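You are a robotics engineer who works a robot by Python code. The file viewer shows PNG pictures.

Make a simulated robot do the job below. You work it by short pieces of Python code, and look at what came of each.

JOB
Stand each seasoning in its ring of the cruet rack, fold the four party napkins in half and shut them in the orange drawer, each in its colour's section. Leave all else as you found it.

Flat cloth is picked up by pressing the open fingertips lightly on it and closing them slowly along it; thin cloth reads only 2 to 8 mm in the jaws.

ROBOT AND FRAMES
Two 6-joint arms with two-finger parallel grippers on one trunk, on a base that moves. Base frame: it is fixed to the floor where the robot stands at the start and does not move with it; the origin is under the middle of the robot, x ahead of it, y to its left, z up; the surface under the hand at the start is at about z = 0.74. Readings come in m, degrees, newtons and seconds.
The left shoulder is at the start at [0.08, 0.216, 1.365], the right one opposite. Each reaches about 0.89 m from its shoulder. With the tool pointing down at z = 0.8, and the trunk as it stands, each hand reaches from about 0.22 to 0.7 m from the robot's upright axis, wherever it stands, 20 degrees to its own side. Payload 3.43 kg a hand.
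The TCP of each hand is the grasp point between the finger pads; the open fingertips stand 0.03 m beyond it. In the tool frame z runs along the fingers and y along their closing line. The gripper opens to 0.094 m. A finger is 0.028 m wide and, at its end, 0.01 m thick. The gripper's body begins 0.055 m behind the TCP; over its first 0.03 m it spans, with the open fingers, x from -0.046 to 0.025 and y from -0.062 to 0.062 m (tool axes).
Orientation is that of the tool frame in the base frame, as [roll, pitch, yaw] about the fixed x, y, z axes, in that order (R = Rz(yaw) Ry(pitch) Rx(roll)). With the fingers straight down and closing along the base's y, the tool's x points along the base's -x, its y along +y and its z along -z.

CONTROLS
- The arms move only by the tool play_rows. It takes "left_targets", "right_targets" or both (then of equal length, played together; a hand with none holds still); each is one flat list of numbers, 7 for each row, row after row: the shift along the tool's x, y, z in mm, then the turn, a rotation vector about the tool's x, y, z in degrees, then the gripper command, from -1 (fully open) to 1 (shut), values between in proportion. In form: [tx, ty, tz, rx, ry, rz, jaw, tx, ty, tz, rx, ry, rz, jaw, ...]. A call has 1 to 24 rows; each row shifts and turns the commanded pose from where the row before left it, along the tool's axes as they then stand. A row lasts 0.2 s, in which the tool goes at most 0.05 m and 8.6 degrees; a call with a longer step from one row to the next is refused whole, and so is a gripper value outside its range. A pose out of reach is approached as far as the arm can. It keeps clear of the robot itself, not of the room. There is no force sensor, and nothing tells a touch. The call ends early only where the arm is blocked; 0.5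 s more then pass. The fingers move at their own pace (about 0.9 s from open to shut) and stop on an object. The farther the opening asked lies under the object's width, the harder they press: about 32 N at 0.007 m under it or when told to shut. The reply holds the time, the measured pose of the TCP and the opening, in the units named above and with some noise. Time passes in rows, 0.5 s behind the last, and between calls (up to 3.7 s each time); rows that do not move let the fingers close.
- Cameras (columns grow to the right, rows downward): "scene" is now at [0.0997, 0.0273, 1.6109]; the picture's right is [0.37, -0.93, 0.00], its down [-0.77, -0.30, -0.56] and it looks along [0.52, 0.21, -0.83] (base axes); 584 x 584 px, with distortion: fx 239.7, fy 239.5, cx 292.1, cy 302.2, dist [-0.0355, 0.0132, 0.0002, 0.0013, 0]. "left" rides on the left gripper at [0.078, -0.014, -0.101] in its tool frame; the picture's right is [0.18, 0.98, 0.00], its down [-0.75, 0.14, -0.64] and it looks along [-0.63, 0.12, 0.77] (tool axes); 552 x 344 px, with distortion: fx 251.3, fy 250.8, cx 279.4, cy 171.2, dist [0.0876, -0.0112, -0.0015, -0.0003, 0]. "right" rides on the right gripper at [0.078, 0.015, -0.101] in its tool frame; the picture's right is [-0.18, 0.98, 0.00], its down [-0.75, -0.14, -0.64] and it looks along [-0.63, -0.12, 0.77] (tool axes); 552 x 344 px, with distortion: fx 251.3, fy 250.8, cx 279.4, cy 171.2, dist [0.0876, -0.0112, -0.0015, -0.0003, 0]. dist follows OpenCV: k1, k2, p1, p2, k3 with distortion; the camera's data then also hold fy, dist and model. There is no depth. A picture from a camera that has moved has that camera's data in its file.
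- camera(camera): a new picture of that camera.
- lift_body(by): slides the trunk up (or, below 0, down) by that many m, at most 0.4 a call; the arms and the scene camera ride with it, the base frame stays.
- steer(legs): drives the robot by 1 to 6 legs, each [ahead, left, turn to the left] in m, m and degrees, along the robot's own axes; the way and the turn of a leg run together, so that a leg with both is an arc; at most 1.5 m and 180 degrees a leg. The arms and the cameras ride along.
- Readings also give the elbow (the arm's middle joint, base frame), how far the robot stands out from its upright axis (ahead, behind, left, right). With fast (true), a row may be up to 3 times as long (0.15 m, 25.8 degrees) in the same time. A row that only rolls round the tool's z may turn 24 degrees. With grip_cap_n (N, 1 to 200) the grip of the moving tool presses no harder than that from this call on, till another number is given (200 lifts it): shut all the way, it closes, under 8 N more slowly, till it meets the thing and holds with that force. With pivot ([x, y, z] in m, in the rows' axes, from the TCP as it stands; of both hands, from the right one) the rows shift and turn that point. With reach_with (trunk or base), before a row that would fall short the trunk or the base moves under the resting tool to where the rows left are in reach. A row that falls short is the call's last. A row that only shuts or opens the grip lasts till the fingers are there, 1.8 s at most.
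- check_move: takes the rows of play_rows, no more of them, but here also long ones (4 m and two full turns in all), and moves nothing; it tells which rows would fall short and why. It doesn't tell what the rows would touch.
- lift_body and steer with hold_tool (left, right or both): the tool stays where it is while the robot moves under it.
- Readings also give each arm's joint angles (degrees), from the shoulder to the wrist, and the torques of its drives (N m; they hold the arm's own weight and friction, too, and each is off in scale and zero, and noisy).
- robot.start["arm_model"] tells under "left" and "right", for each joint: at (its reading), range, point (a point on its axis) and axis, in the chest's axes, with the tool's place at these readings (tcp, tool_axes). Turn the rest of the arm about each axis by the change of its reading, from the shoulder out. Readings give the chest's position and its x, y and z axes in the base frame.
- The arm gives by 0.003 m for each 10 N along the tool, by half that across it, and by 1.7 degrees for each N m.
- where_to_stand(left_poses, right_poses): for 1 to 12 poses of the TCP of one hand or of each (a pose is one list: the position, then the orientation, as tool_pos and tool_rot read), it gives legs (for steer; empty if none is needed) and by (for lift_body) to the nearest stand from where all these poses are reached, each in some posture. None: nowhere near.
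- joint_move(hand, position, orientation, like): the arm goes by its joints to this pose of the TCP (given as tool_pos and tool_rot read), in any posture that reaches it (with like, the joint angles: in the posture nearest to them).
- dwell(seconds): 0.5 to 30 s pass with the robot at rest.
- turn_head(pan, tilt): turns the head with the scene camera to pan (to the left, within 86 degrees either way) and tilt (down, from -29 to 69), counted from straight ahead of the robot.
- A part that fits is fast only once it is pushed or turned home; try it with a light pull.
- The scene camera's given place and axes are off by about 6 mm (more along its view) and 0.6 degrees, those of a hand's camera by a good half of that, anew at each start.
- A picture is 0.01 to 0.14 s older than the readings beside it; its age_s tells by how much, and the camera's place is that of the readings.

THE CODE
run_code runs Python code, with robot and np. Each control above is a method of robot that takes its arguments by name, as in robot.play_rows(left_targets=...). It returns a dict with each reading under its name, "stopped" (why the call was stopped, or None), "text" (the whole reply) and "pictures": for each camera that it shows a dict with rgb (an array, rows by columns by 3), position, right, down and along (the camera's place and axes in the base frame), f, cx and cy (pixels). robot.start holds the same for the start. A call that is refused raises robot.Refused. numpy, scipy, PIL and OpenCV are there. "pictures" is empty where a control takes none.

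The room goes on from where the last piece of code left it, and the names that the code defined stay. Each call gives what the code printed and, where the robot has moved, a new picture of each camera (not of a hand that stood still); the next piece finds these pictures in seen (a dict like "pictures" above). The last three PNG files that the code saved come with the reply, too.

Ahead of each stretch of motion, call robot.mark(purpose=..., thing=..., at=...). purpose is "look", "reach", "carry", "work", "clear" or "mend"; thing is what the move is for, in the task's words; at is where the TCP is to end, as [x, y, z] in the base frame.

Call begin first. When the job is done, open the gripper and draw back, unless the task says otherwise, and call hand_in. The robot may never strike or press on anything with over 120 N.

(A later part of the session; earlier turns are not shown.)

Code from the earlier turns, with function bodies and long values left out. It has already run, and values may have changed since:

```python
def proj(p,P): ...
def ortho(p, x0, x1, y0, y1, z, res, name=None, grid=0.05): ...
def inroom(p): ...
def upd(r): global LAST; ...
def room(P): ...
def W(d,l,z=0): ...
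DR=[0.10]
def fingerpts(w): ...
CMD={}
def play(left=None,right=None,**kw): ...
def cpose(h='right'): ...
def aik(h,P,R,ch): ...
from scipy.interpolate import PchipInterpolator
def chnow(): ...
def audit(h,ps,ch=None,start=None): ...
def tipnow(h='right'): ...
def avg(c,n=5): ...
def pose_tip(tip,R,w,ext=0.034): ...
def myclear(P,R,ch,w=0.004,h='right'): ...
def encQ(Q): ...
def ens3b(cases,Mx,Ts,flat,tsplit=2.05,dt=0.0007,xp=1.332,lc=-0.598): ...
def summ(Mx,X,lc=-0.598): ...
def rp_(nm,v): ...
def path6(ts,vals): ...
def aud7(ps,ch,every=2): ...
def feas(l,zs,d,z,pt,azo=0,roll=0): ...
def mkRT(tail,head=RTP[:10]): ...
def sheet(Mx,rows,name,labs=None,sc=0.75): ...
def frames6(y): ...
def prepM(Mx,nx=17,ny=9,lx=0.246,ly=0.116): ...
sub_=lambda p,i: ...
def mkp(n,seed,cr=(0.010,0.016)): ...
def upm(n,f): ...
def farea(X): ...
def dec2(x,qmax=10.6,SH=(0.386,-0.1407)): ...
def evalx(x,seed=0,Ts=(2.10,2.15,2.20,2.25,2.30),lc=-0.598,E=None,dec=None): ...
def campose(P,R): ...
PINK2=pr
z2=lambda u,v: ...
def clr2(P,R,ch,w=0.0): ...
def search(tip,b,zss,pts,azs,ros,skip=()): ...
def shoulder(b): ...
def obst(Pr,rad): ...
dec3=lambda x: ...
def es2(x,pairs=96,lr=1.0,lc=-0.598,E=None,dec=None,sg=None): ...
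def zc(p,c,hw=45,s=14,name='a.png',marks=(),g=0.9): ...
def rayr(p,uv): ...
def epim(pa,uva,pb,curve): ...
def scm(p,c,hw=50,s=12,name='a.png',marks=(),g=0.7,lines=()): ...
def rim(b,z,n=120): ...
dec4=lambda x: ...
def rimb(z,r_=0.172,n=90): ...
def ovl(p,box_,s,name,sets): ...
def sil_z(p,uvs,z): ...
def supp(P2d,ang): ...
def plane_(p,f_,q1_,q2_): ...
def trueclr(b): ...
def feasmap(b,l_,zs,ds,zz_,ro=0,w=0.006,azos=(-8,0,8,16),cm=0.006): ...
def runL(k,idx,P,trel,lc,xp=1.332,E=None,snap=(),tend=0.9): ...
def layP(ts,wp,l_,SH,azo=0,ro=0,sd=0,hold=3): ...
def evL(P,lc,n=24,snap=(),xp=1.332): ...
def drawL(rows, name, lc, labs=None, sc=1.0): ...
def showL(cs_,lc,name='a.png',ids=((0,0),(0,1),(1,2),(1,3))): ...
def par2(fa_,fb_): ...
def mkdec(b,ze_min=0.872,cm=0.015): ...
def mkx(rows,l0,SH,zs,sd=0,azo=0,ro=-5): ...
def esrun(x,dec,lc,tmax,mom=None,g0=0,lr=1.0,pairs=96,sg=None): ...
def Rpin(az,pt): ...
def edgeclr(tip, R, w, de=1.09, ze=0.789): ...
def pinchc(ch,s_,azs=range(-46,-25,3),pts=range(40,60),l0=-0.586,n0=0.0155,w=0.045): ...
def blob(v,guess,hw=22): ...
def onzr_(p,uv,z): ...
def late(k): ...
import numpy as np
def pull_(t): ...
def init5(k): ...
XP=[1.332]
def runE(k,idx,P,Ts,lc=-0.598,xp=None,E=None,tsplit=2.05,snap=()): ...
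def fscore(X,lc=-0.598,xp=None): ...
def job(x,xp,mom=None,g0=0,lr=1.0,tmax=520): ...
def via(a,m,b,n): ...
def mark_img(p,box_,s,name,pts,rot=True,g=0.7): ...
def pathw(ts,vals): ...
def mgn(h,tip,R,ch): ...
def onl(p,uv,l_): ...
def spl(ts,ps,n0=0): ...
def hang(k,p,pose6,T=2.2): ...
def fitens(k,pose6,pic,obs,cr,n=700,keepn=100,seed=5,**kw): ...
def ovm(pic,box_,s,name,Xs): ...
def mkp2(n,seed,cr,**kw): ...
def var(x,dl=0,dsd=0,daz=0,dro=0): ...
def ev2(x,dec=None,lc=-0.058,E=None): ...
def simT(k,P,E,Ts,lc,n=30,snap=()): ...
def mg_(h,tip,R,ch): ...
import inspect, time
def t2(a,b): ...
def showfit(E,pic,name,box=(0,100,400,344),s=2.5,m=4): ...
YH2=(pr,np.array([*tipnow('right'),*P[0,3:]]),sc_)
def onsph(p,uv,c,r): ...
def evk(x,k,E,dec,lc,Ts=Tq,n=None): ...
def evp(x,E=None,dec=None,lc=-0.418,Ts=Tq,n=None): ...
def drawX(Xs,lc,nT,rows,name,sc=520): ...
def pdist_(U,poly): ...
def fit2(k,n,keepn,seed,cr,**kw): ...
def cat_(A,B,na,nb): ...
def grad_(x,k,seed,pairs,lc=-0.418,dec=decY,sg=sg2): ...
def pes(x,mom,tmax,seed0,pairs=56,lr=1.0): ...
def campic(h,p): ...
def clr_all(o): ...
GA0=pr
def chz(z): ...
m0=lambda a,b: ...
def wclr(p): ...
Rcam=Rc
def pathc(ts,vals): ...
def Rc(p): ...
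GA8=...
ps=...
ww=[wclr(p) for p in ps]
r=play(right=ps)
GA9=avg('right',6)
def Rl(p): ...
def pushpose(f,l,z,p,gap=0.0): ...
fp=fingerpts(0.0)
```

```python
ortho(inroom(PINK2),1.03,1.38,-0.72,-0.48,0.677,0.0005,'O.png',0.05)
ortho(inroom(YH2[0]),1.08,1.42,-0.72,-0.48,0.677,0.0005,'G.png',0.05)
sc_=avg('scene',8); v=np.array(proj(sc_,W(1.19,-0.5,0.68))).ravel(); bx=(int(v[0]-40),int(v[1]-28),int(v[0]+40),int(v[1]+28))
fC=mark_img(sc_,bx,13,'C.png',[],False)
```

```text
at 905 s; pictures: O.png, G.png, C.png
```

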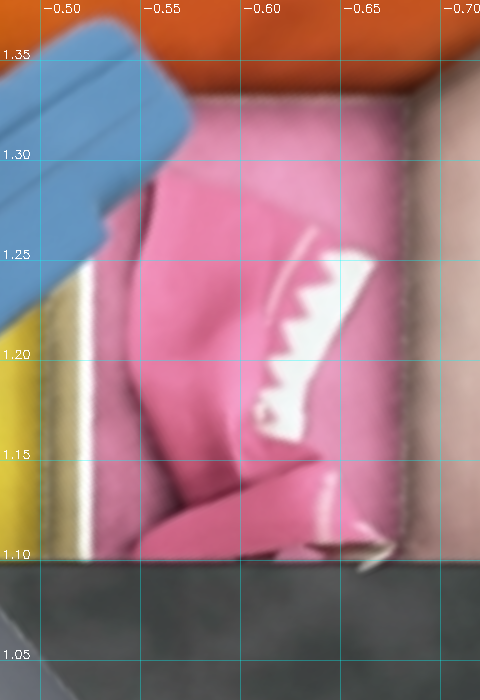

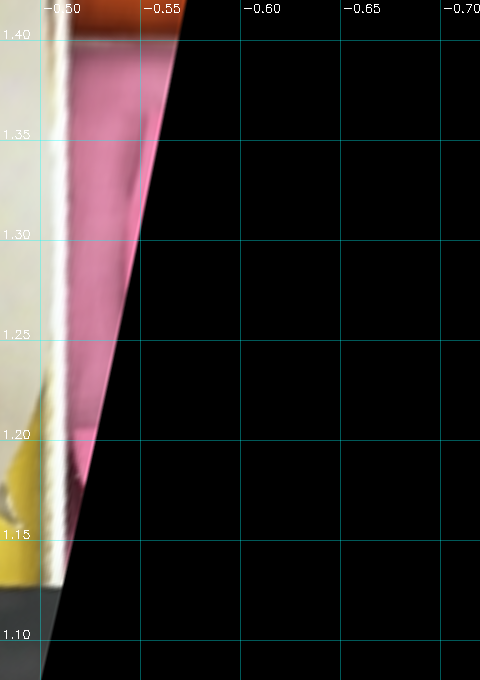

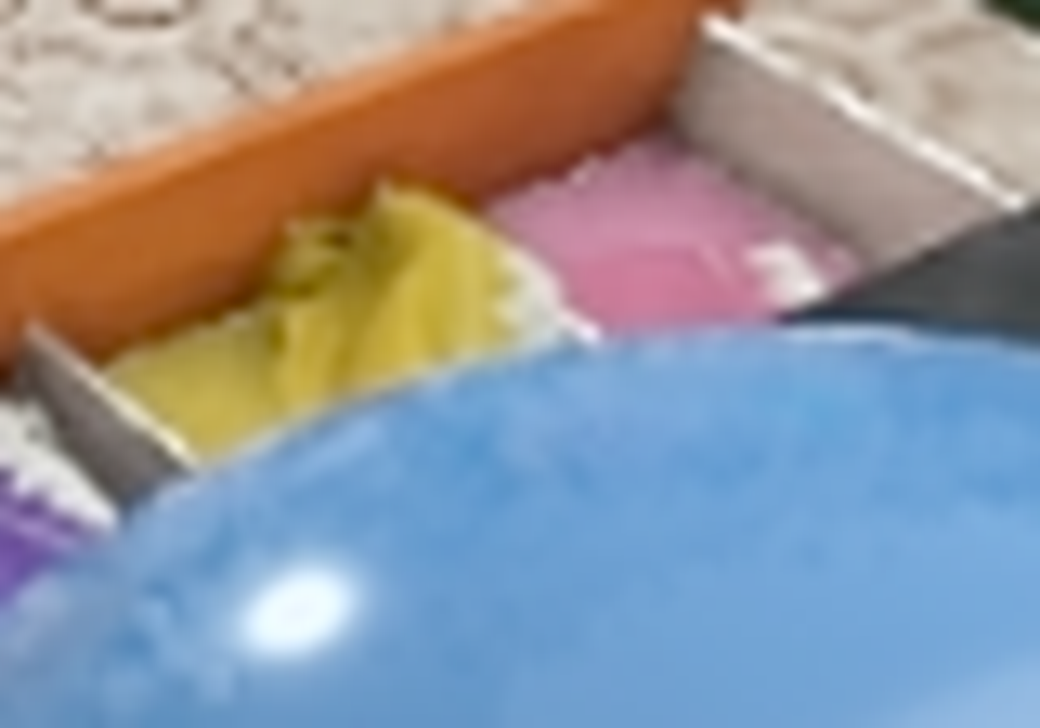

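```python
XP[0]=1.286; DR[0]=0.218
tipS,RS=pushpose(1.304,0.035,0.738,59,0.007); print(tipS)
robot.mark(purpose='reach',thing='orange drawer',at=[float(v) for v in pose_tip(tipS,RS,0,0.03)[0]])
r=robot.lift_body(by=0.055); CMD.clear(); upd(r); print(r['stopped'],r['chest position'])
t0=tipnow('right'); ch=chnow()
ps=pathc([0,6,9,12],[(*t0,-10,74,0,0.07),(1.305,0.02,0.805,-2,61,0,0.012),(tipS[0]+0.001,0.034,0.775,0,59,0,0.002),(*tipS,0,59,0,0.001)]); ps[-1]=(ps[-1][0],ps[-1][1],1.0)
audit('right',ps); aud7(ps,ch); ww=[wclr(p) for p in ps]; print([w_['panel'] for w_ in ww])
mg=min(aik('right',p[0],p[1],ch)[1].min() for p in ps)
if mg>0.5 and min(w_['panel'] for w_ in ww)>0.003:
    r=play(right=ps); print(r['bad'],tipnow('right'),r['right_gripper_width'])
    pr=avg('right',4); fR=mark_img(pr,(0,0,552,344),2,'R.png',[(1.304,0.06,0.755),(1.304,-0.05,0.755)],False,0.8)
```

```text
(np.float64(1.337547498084483), 0.035, 0.738)
None [0.2311, 0.6371, 1.2211]
right 12 rows; step 0.024 m 3.4 deg; margin (5.1, 'q4', 11) end q [ 44.  41.   0.  53.  12. -65. 155.]
margin 5.1 arm 0.089 panel hand 0.005 panel maxdq 4.6
[0.0934, 0.0823, 0.0719, 0.06, 0.0499, 0.0429, 0.0348, 0.0293, 0.0259, 0.0202, 0.0134, 0.0063]
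False [1.3384 0.0331 0.7374] 0.0001
at 909 s; pictures: scene, right, left, R.png
```

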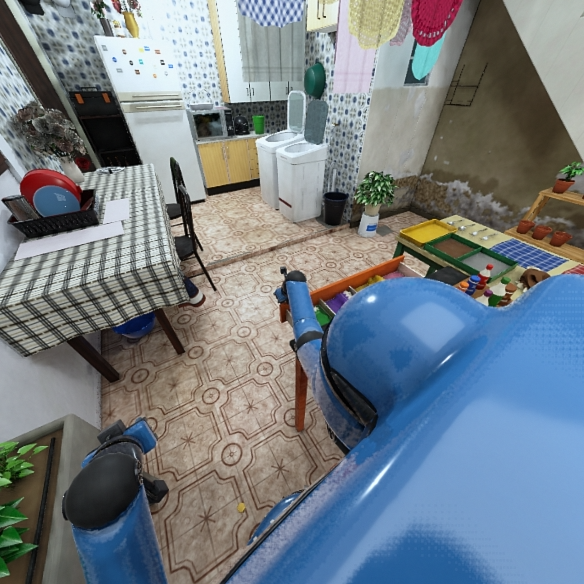

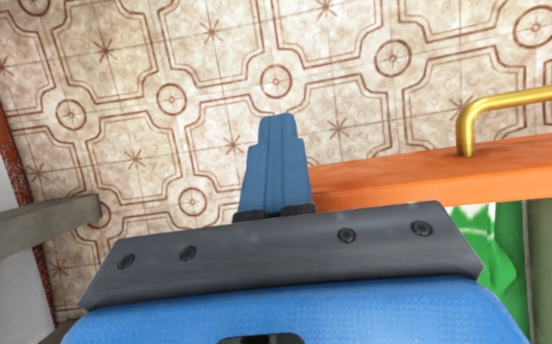

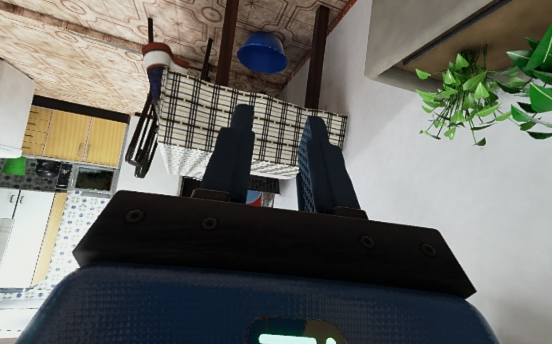

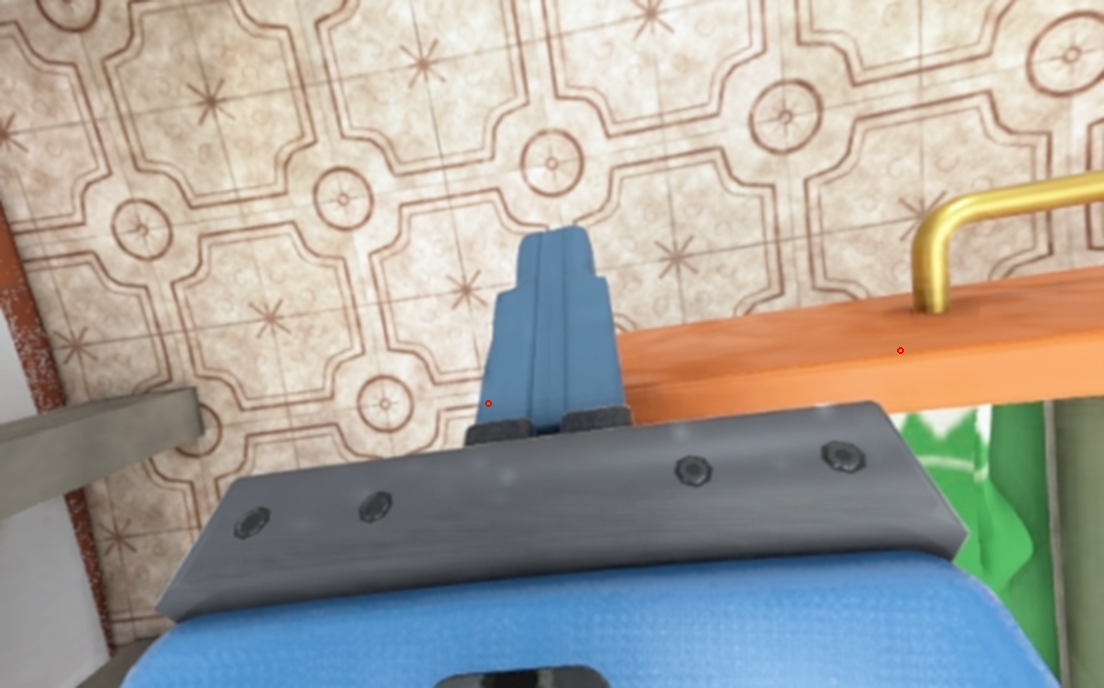

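```python
ts=[0,3,10,16,21]
vals=np.array([(1.311,0.035,0.738,59),(1.29,0.027,0.738,62),(1.20,0.015,0.735,79),(1.125,0.005,0.728,94),(1.094,0.0,0.725,101)])
f=PchipInterpolator(ts,vals,axis=0); ps=[]; cl_=[]
for i in range(1,22):
    v=f(i); tip,R=pushpose(*v); p=pose_tip(tip,R,0,0.03); ps.append(p); cl_.append(wclr(p)['table'])
audit('right',ps); print(cl_); ch=chnow(); print(min(myclear(p[0],p[1],ch,0.004)[1] for p in ps[8:]))
mg=min(aik('right',p[0],p[1],ch)[1].min() for p in ps)
if mg>0.5 and min(cl_)>0.003:
    robot.mark(purpose='work',thing='orange drawer',at=[float(v) for v in ps[-1][0]])
    r=play(right=ps); print(r['bad'],tipnow('right'),room(ps[-1][0]+0.03*ps[-1][1][:,2]),r['right_joint torques'])
    pr=avg('right',5); fR=mark_img(pr,(0,0,552,344),2,'R.png',[(1.086,-0.06,0.755),(1.094,-0.06,0.755,'blue'),(1.09,-0.06,0.76,'yellow'),(1.09,-0.06,0.789,'yellow')],False,0.8)
```

```text
right 21 rows; step 0.014 m 2.8 deg; margin (2.9, 'q6', 20) end q [  50.   33.    0.   72.   -6. -112.  150.]
[0.1133, 0.1077, 0.1015, 0.0946, 0.0873, 0.0803, 0.0726, 0.0611, 0.0507, 0.0419, 0.0347, 0.0295, 0.028, 0.0297, 0.0299, 0.0275, 0.0267, 0.0237, 0.0181, 0.0135, 0.0102]
0.0687641485049186
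False [ 1.1085 -0.0026  0.724 ] [ 1.1077 -0.      0.725 ] [-0.43, 18.12, -0.53, 5.5, -0.11, -0.47, -0.01]
at 914 s; pictures: scene, right, R.png
```

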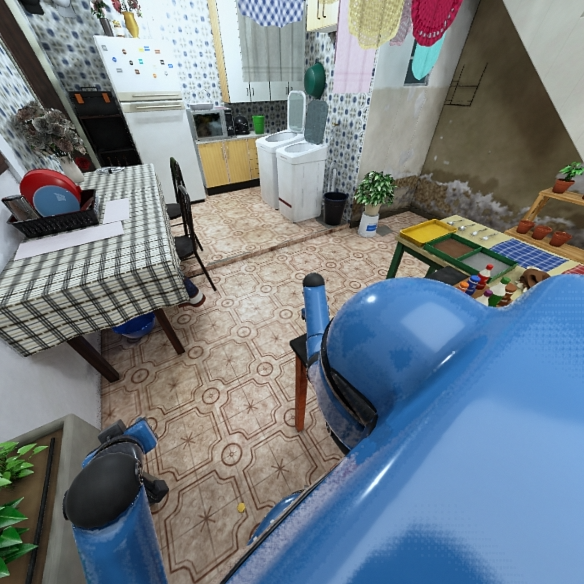

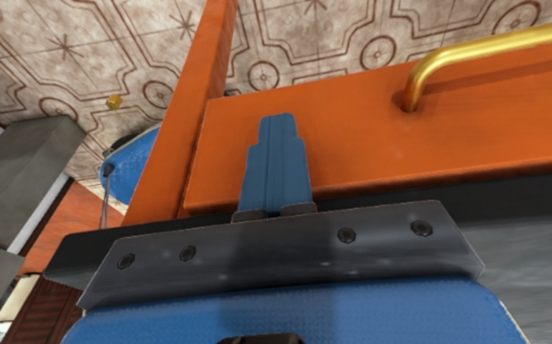

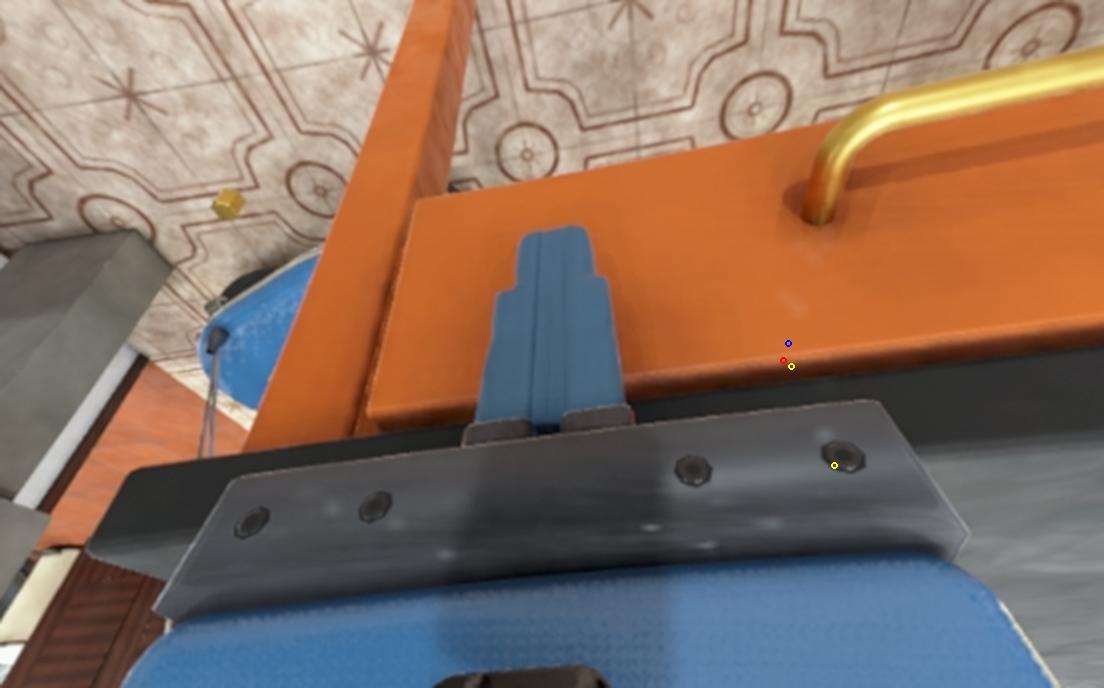

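```python
q0=np.array(r['right_joint torques'])
ps=[pose_tip(*pushpose(f_,0.0,0.725,101),0,0.03) for f_ in (1.091,1.088,1.0855,1.084)]
robot.mark(purpose='work',thing='orange drawer',at=[float(v) for v in ps[-1][0]])
r=play(right=ps); print(r['bad'],tipnow('right'),room(ps[-1][0]+0.03*ps[-1][1][:,2]),np.round(np.array(r['right_joint torques'])-q0,2))
pr2=avg('right',5); fR=mark_img(pr2,(0,0,552,344),2,'R.png',[],False,0.8)
m_=lambda a,b:(a/2-0.5,b/2-0.5)
```

```text
False [ 1.1038 -0.001   0.7237] [ 1.0977 -0.      0.725 ] [ 2.74 -5.27 -0.03 -1.43 -0.74 -1.74 -0.03]
at 915 s; pictures: scene, right, R.png
```

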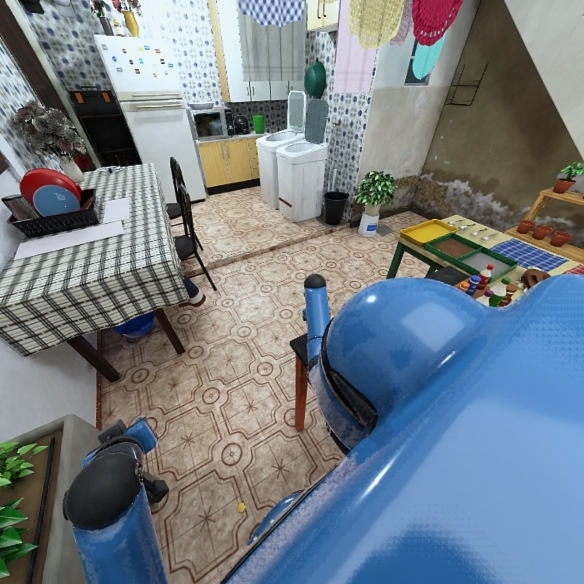

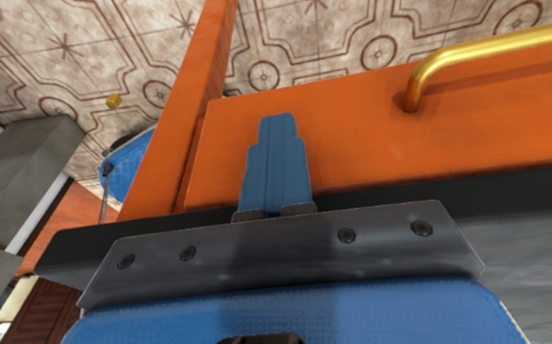

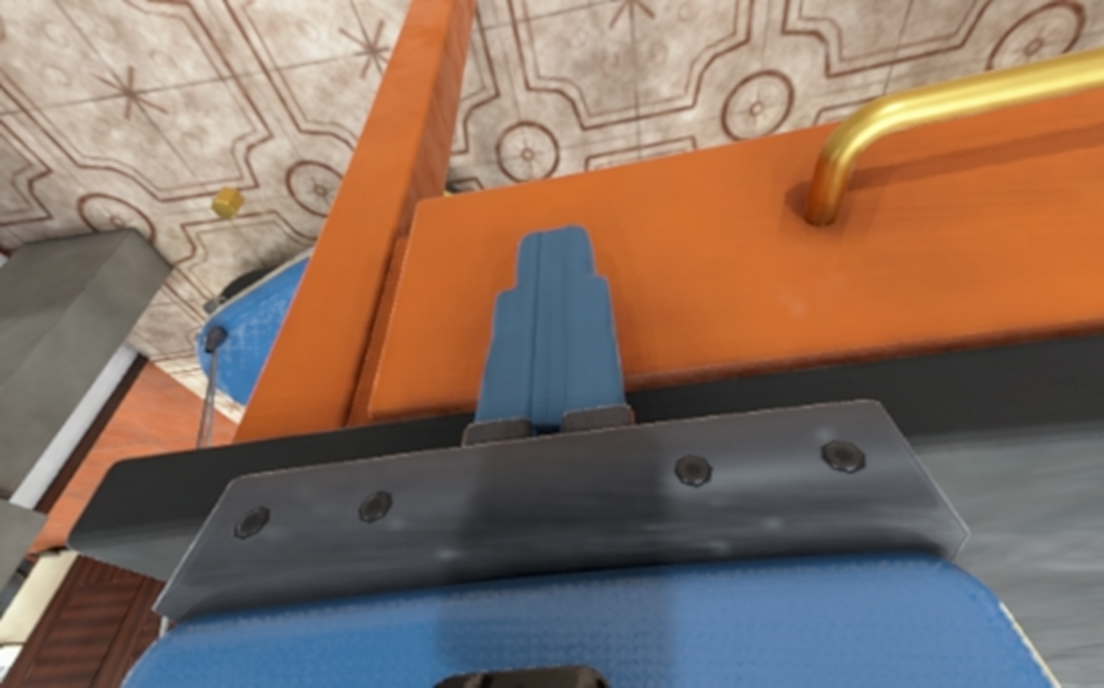

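```python
tipE,_=pushpose(1.084,0.0,0.725,101)
f=PchipInterpolator([0,3,8,14,19],np.array([(*tipE,101,0.001),(1.122,0.0,0.732,98,0.004),(1.145,0.01,0.805,80,0.05),(1.11,0.06,0.895,58,0.0942),(1.06,0.12,0.925,46,0.0942)]),axis=0)
ps=[]
for i in range(1,20):
    v=f(i); p=pose_tip(tuple(v[:3]),Rl(v[3]),v[4],0.03); ps.append((p[0],p[1],max(-1.0,min(1.0,float(p[2])))))
DR[0]=0.0; XP[0]=1.068
audit('right',ps); aud7(ps,chnow()); print([wclr(p)['table'] for p in ps])
ch=chnow(); mg=[round(float(aik('right',p[0],p[1],ch)[1].min()),1) for p in ps]; print(mg)
cl=cpose('left'); Ls=[(cl[0],cl[1],-1.0)]*len(ps)
if min(mg)>0.3:
    robot.mark(purpose='clear',thing='orange drawer',at=[float(v) for v in ps[-1][0]])
    r=play(left=Ls,right=ps); print(r['bad'],tipnow('right'),r['right_gripper_width'],r['left_gripper_width'])
    pr=avg('right',5); sc_=avg('scene',6); fR=mark_img(pr,(0,0,552,344),2,'R.png',[(1.119,-0.125,0.700),(1.119,-0.2,0.70)],False,0.8)
    v=np.array(proj(sc_,W(0.88,-0.6,0.85))).ravel(); bx=(int(v[0]-60),int(v[1]-45),int(v[0]+60),int(v[1]+45))
    fC=mark_img(sc_,bx,8,'C.png',[],False)
```

```text
right 19 rows; step 0.020 m 4.3 deg; margin (2.6, 'q4', 18) end q [  54.    3.    0.  144.   22. -105.  162.]
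margin 2.6 arm 0.045 table hand 0.006 panel maxdq 5.8
[0.0088, 0.0163, 0.0216, 0.0261, 0.0307, 0.0352, 0.0391, 0.0431, 0.0484, 0.0564, 0.0668, 0.0782, 0.0891, 0.0979, 0.1052, 0.1122, 0.1182, 0.1226, 0.1253]
[2.9, 3.7, 4.3, 4.5, 4.3, 3.9, 3.6, 3.5, 3.3, 3.0, 2.7, 2.7, 3.0, 3.7, 4.7, 5.7, 6.9, 6.2, 2.6]
False [1.0603 0.1184 0.9228] 0.0923 0.094
at 920 s; pictures: scene, right, left, R.png, C.png
```

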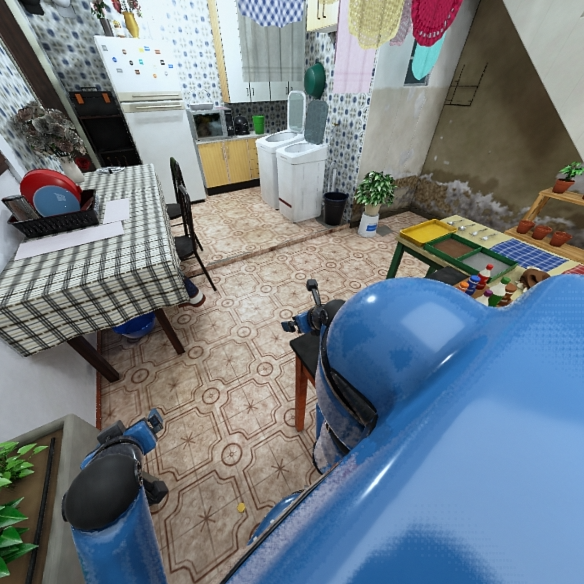

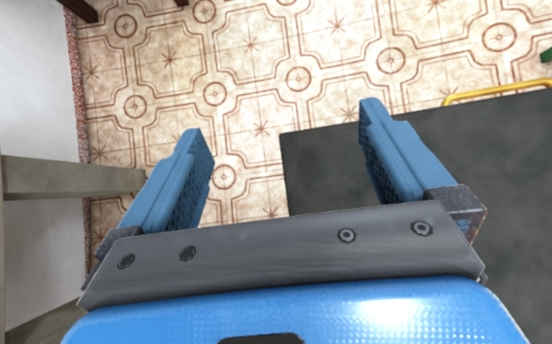

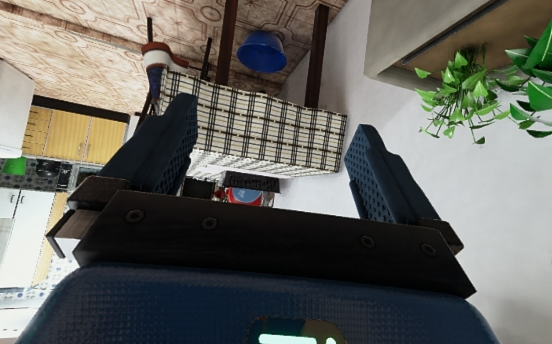

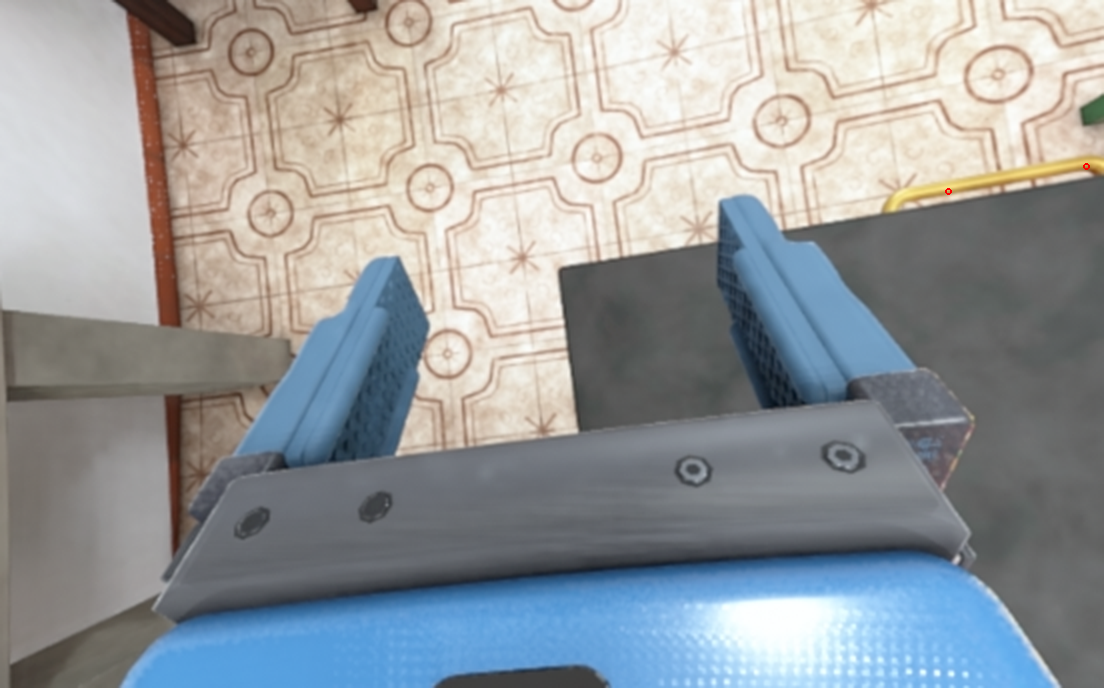

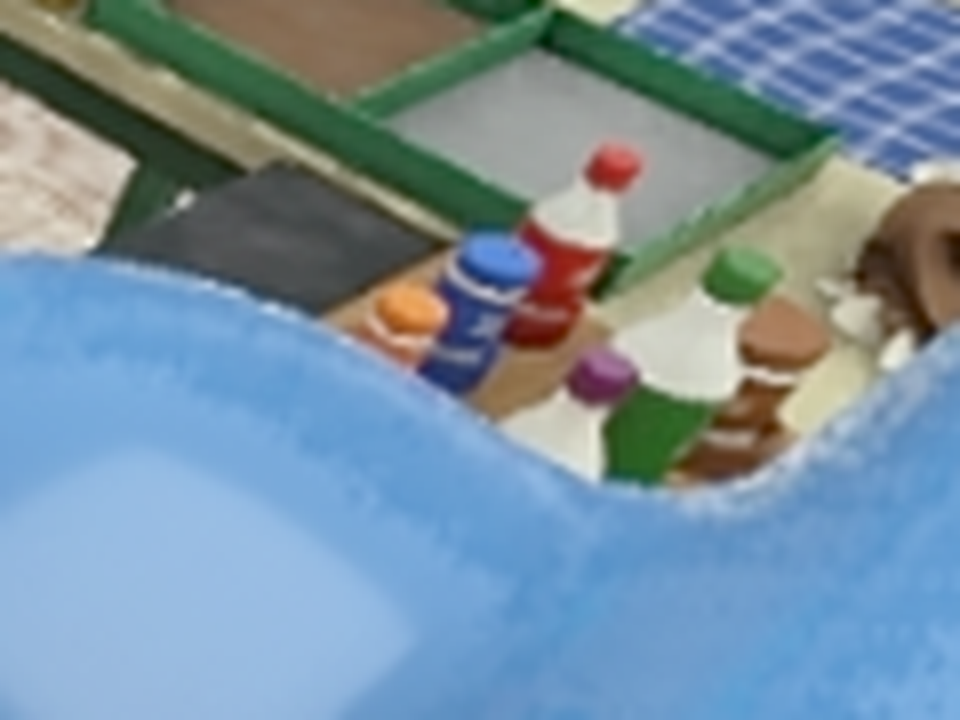

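Request:
hand_in()

```text
Handed in.
```

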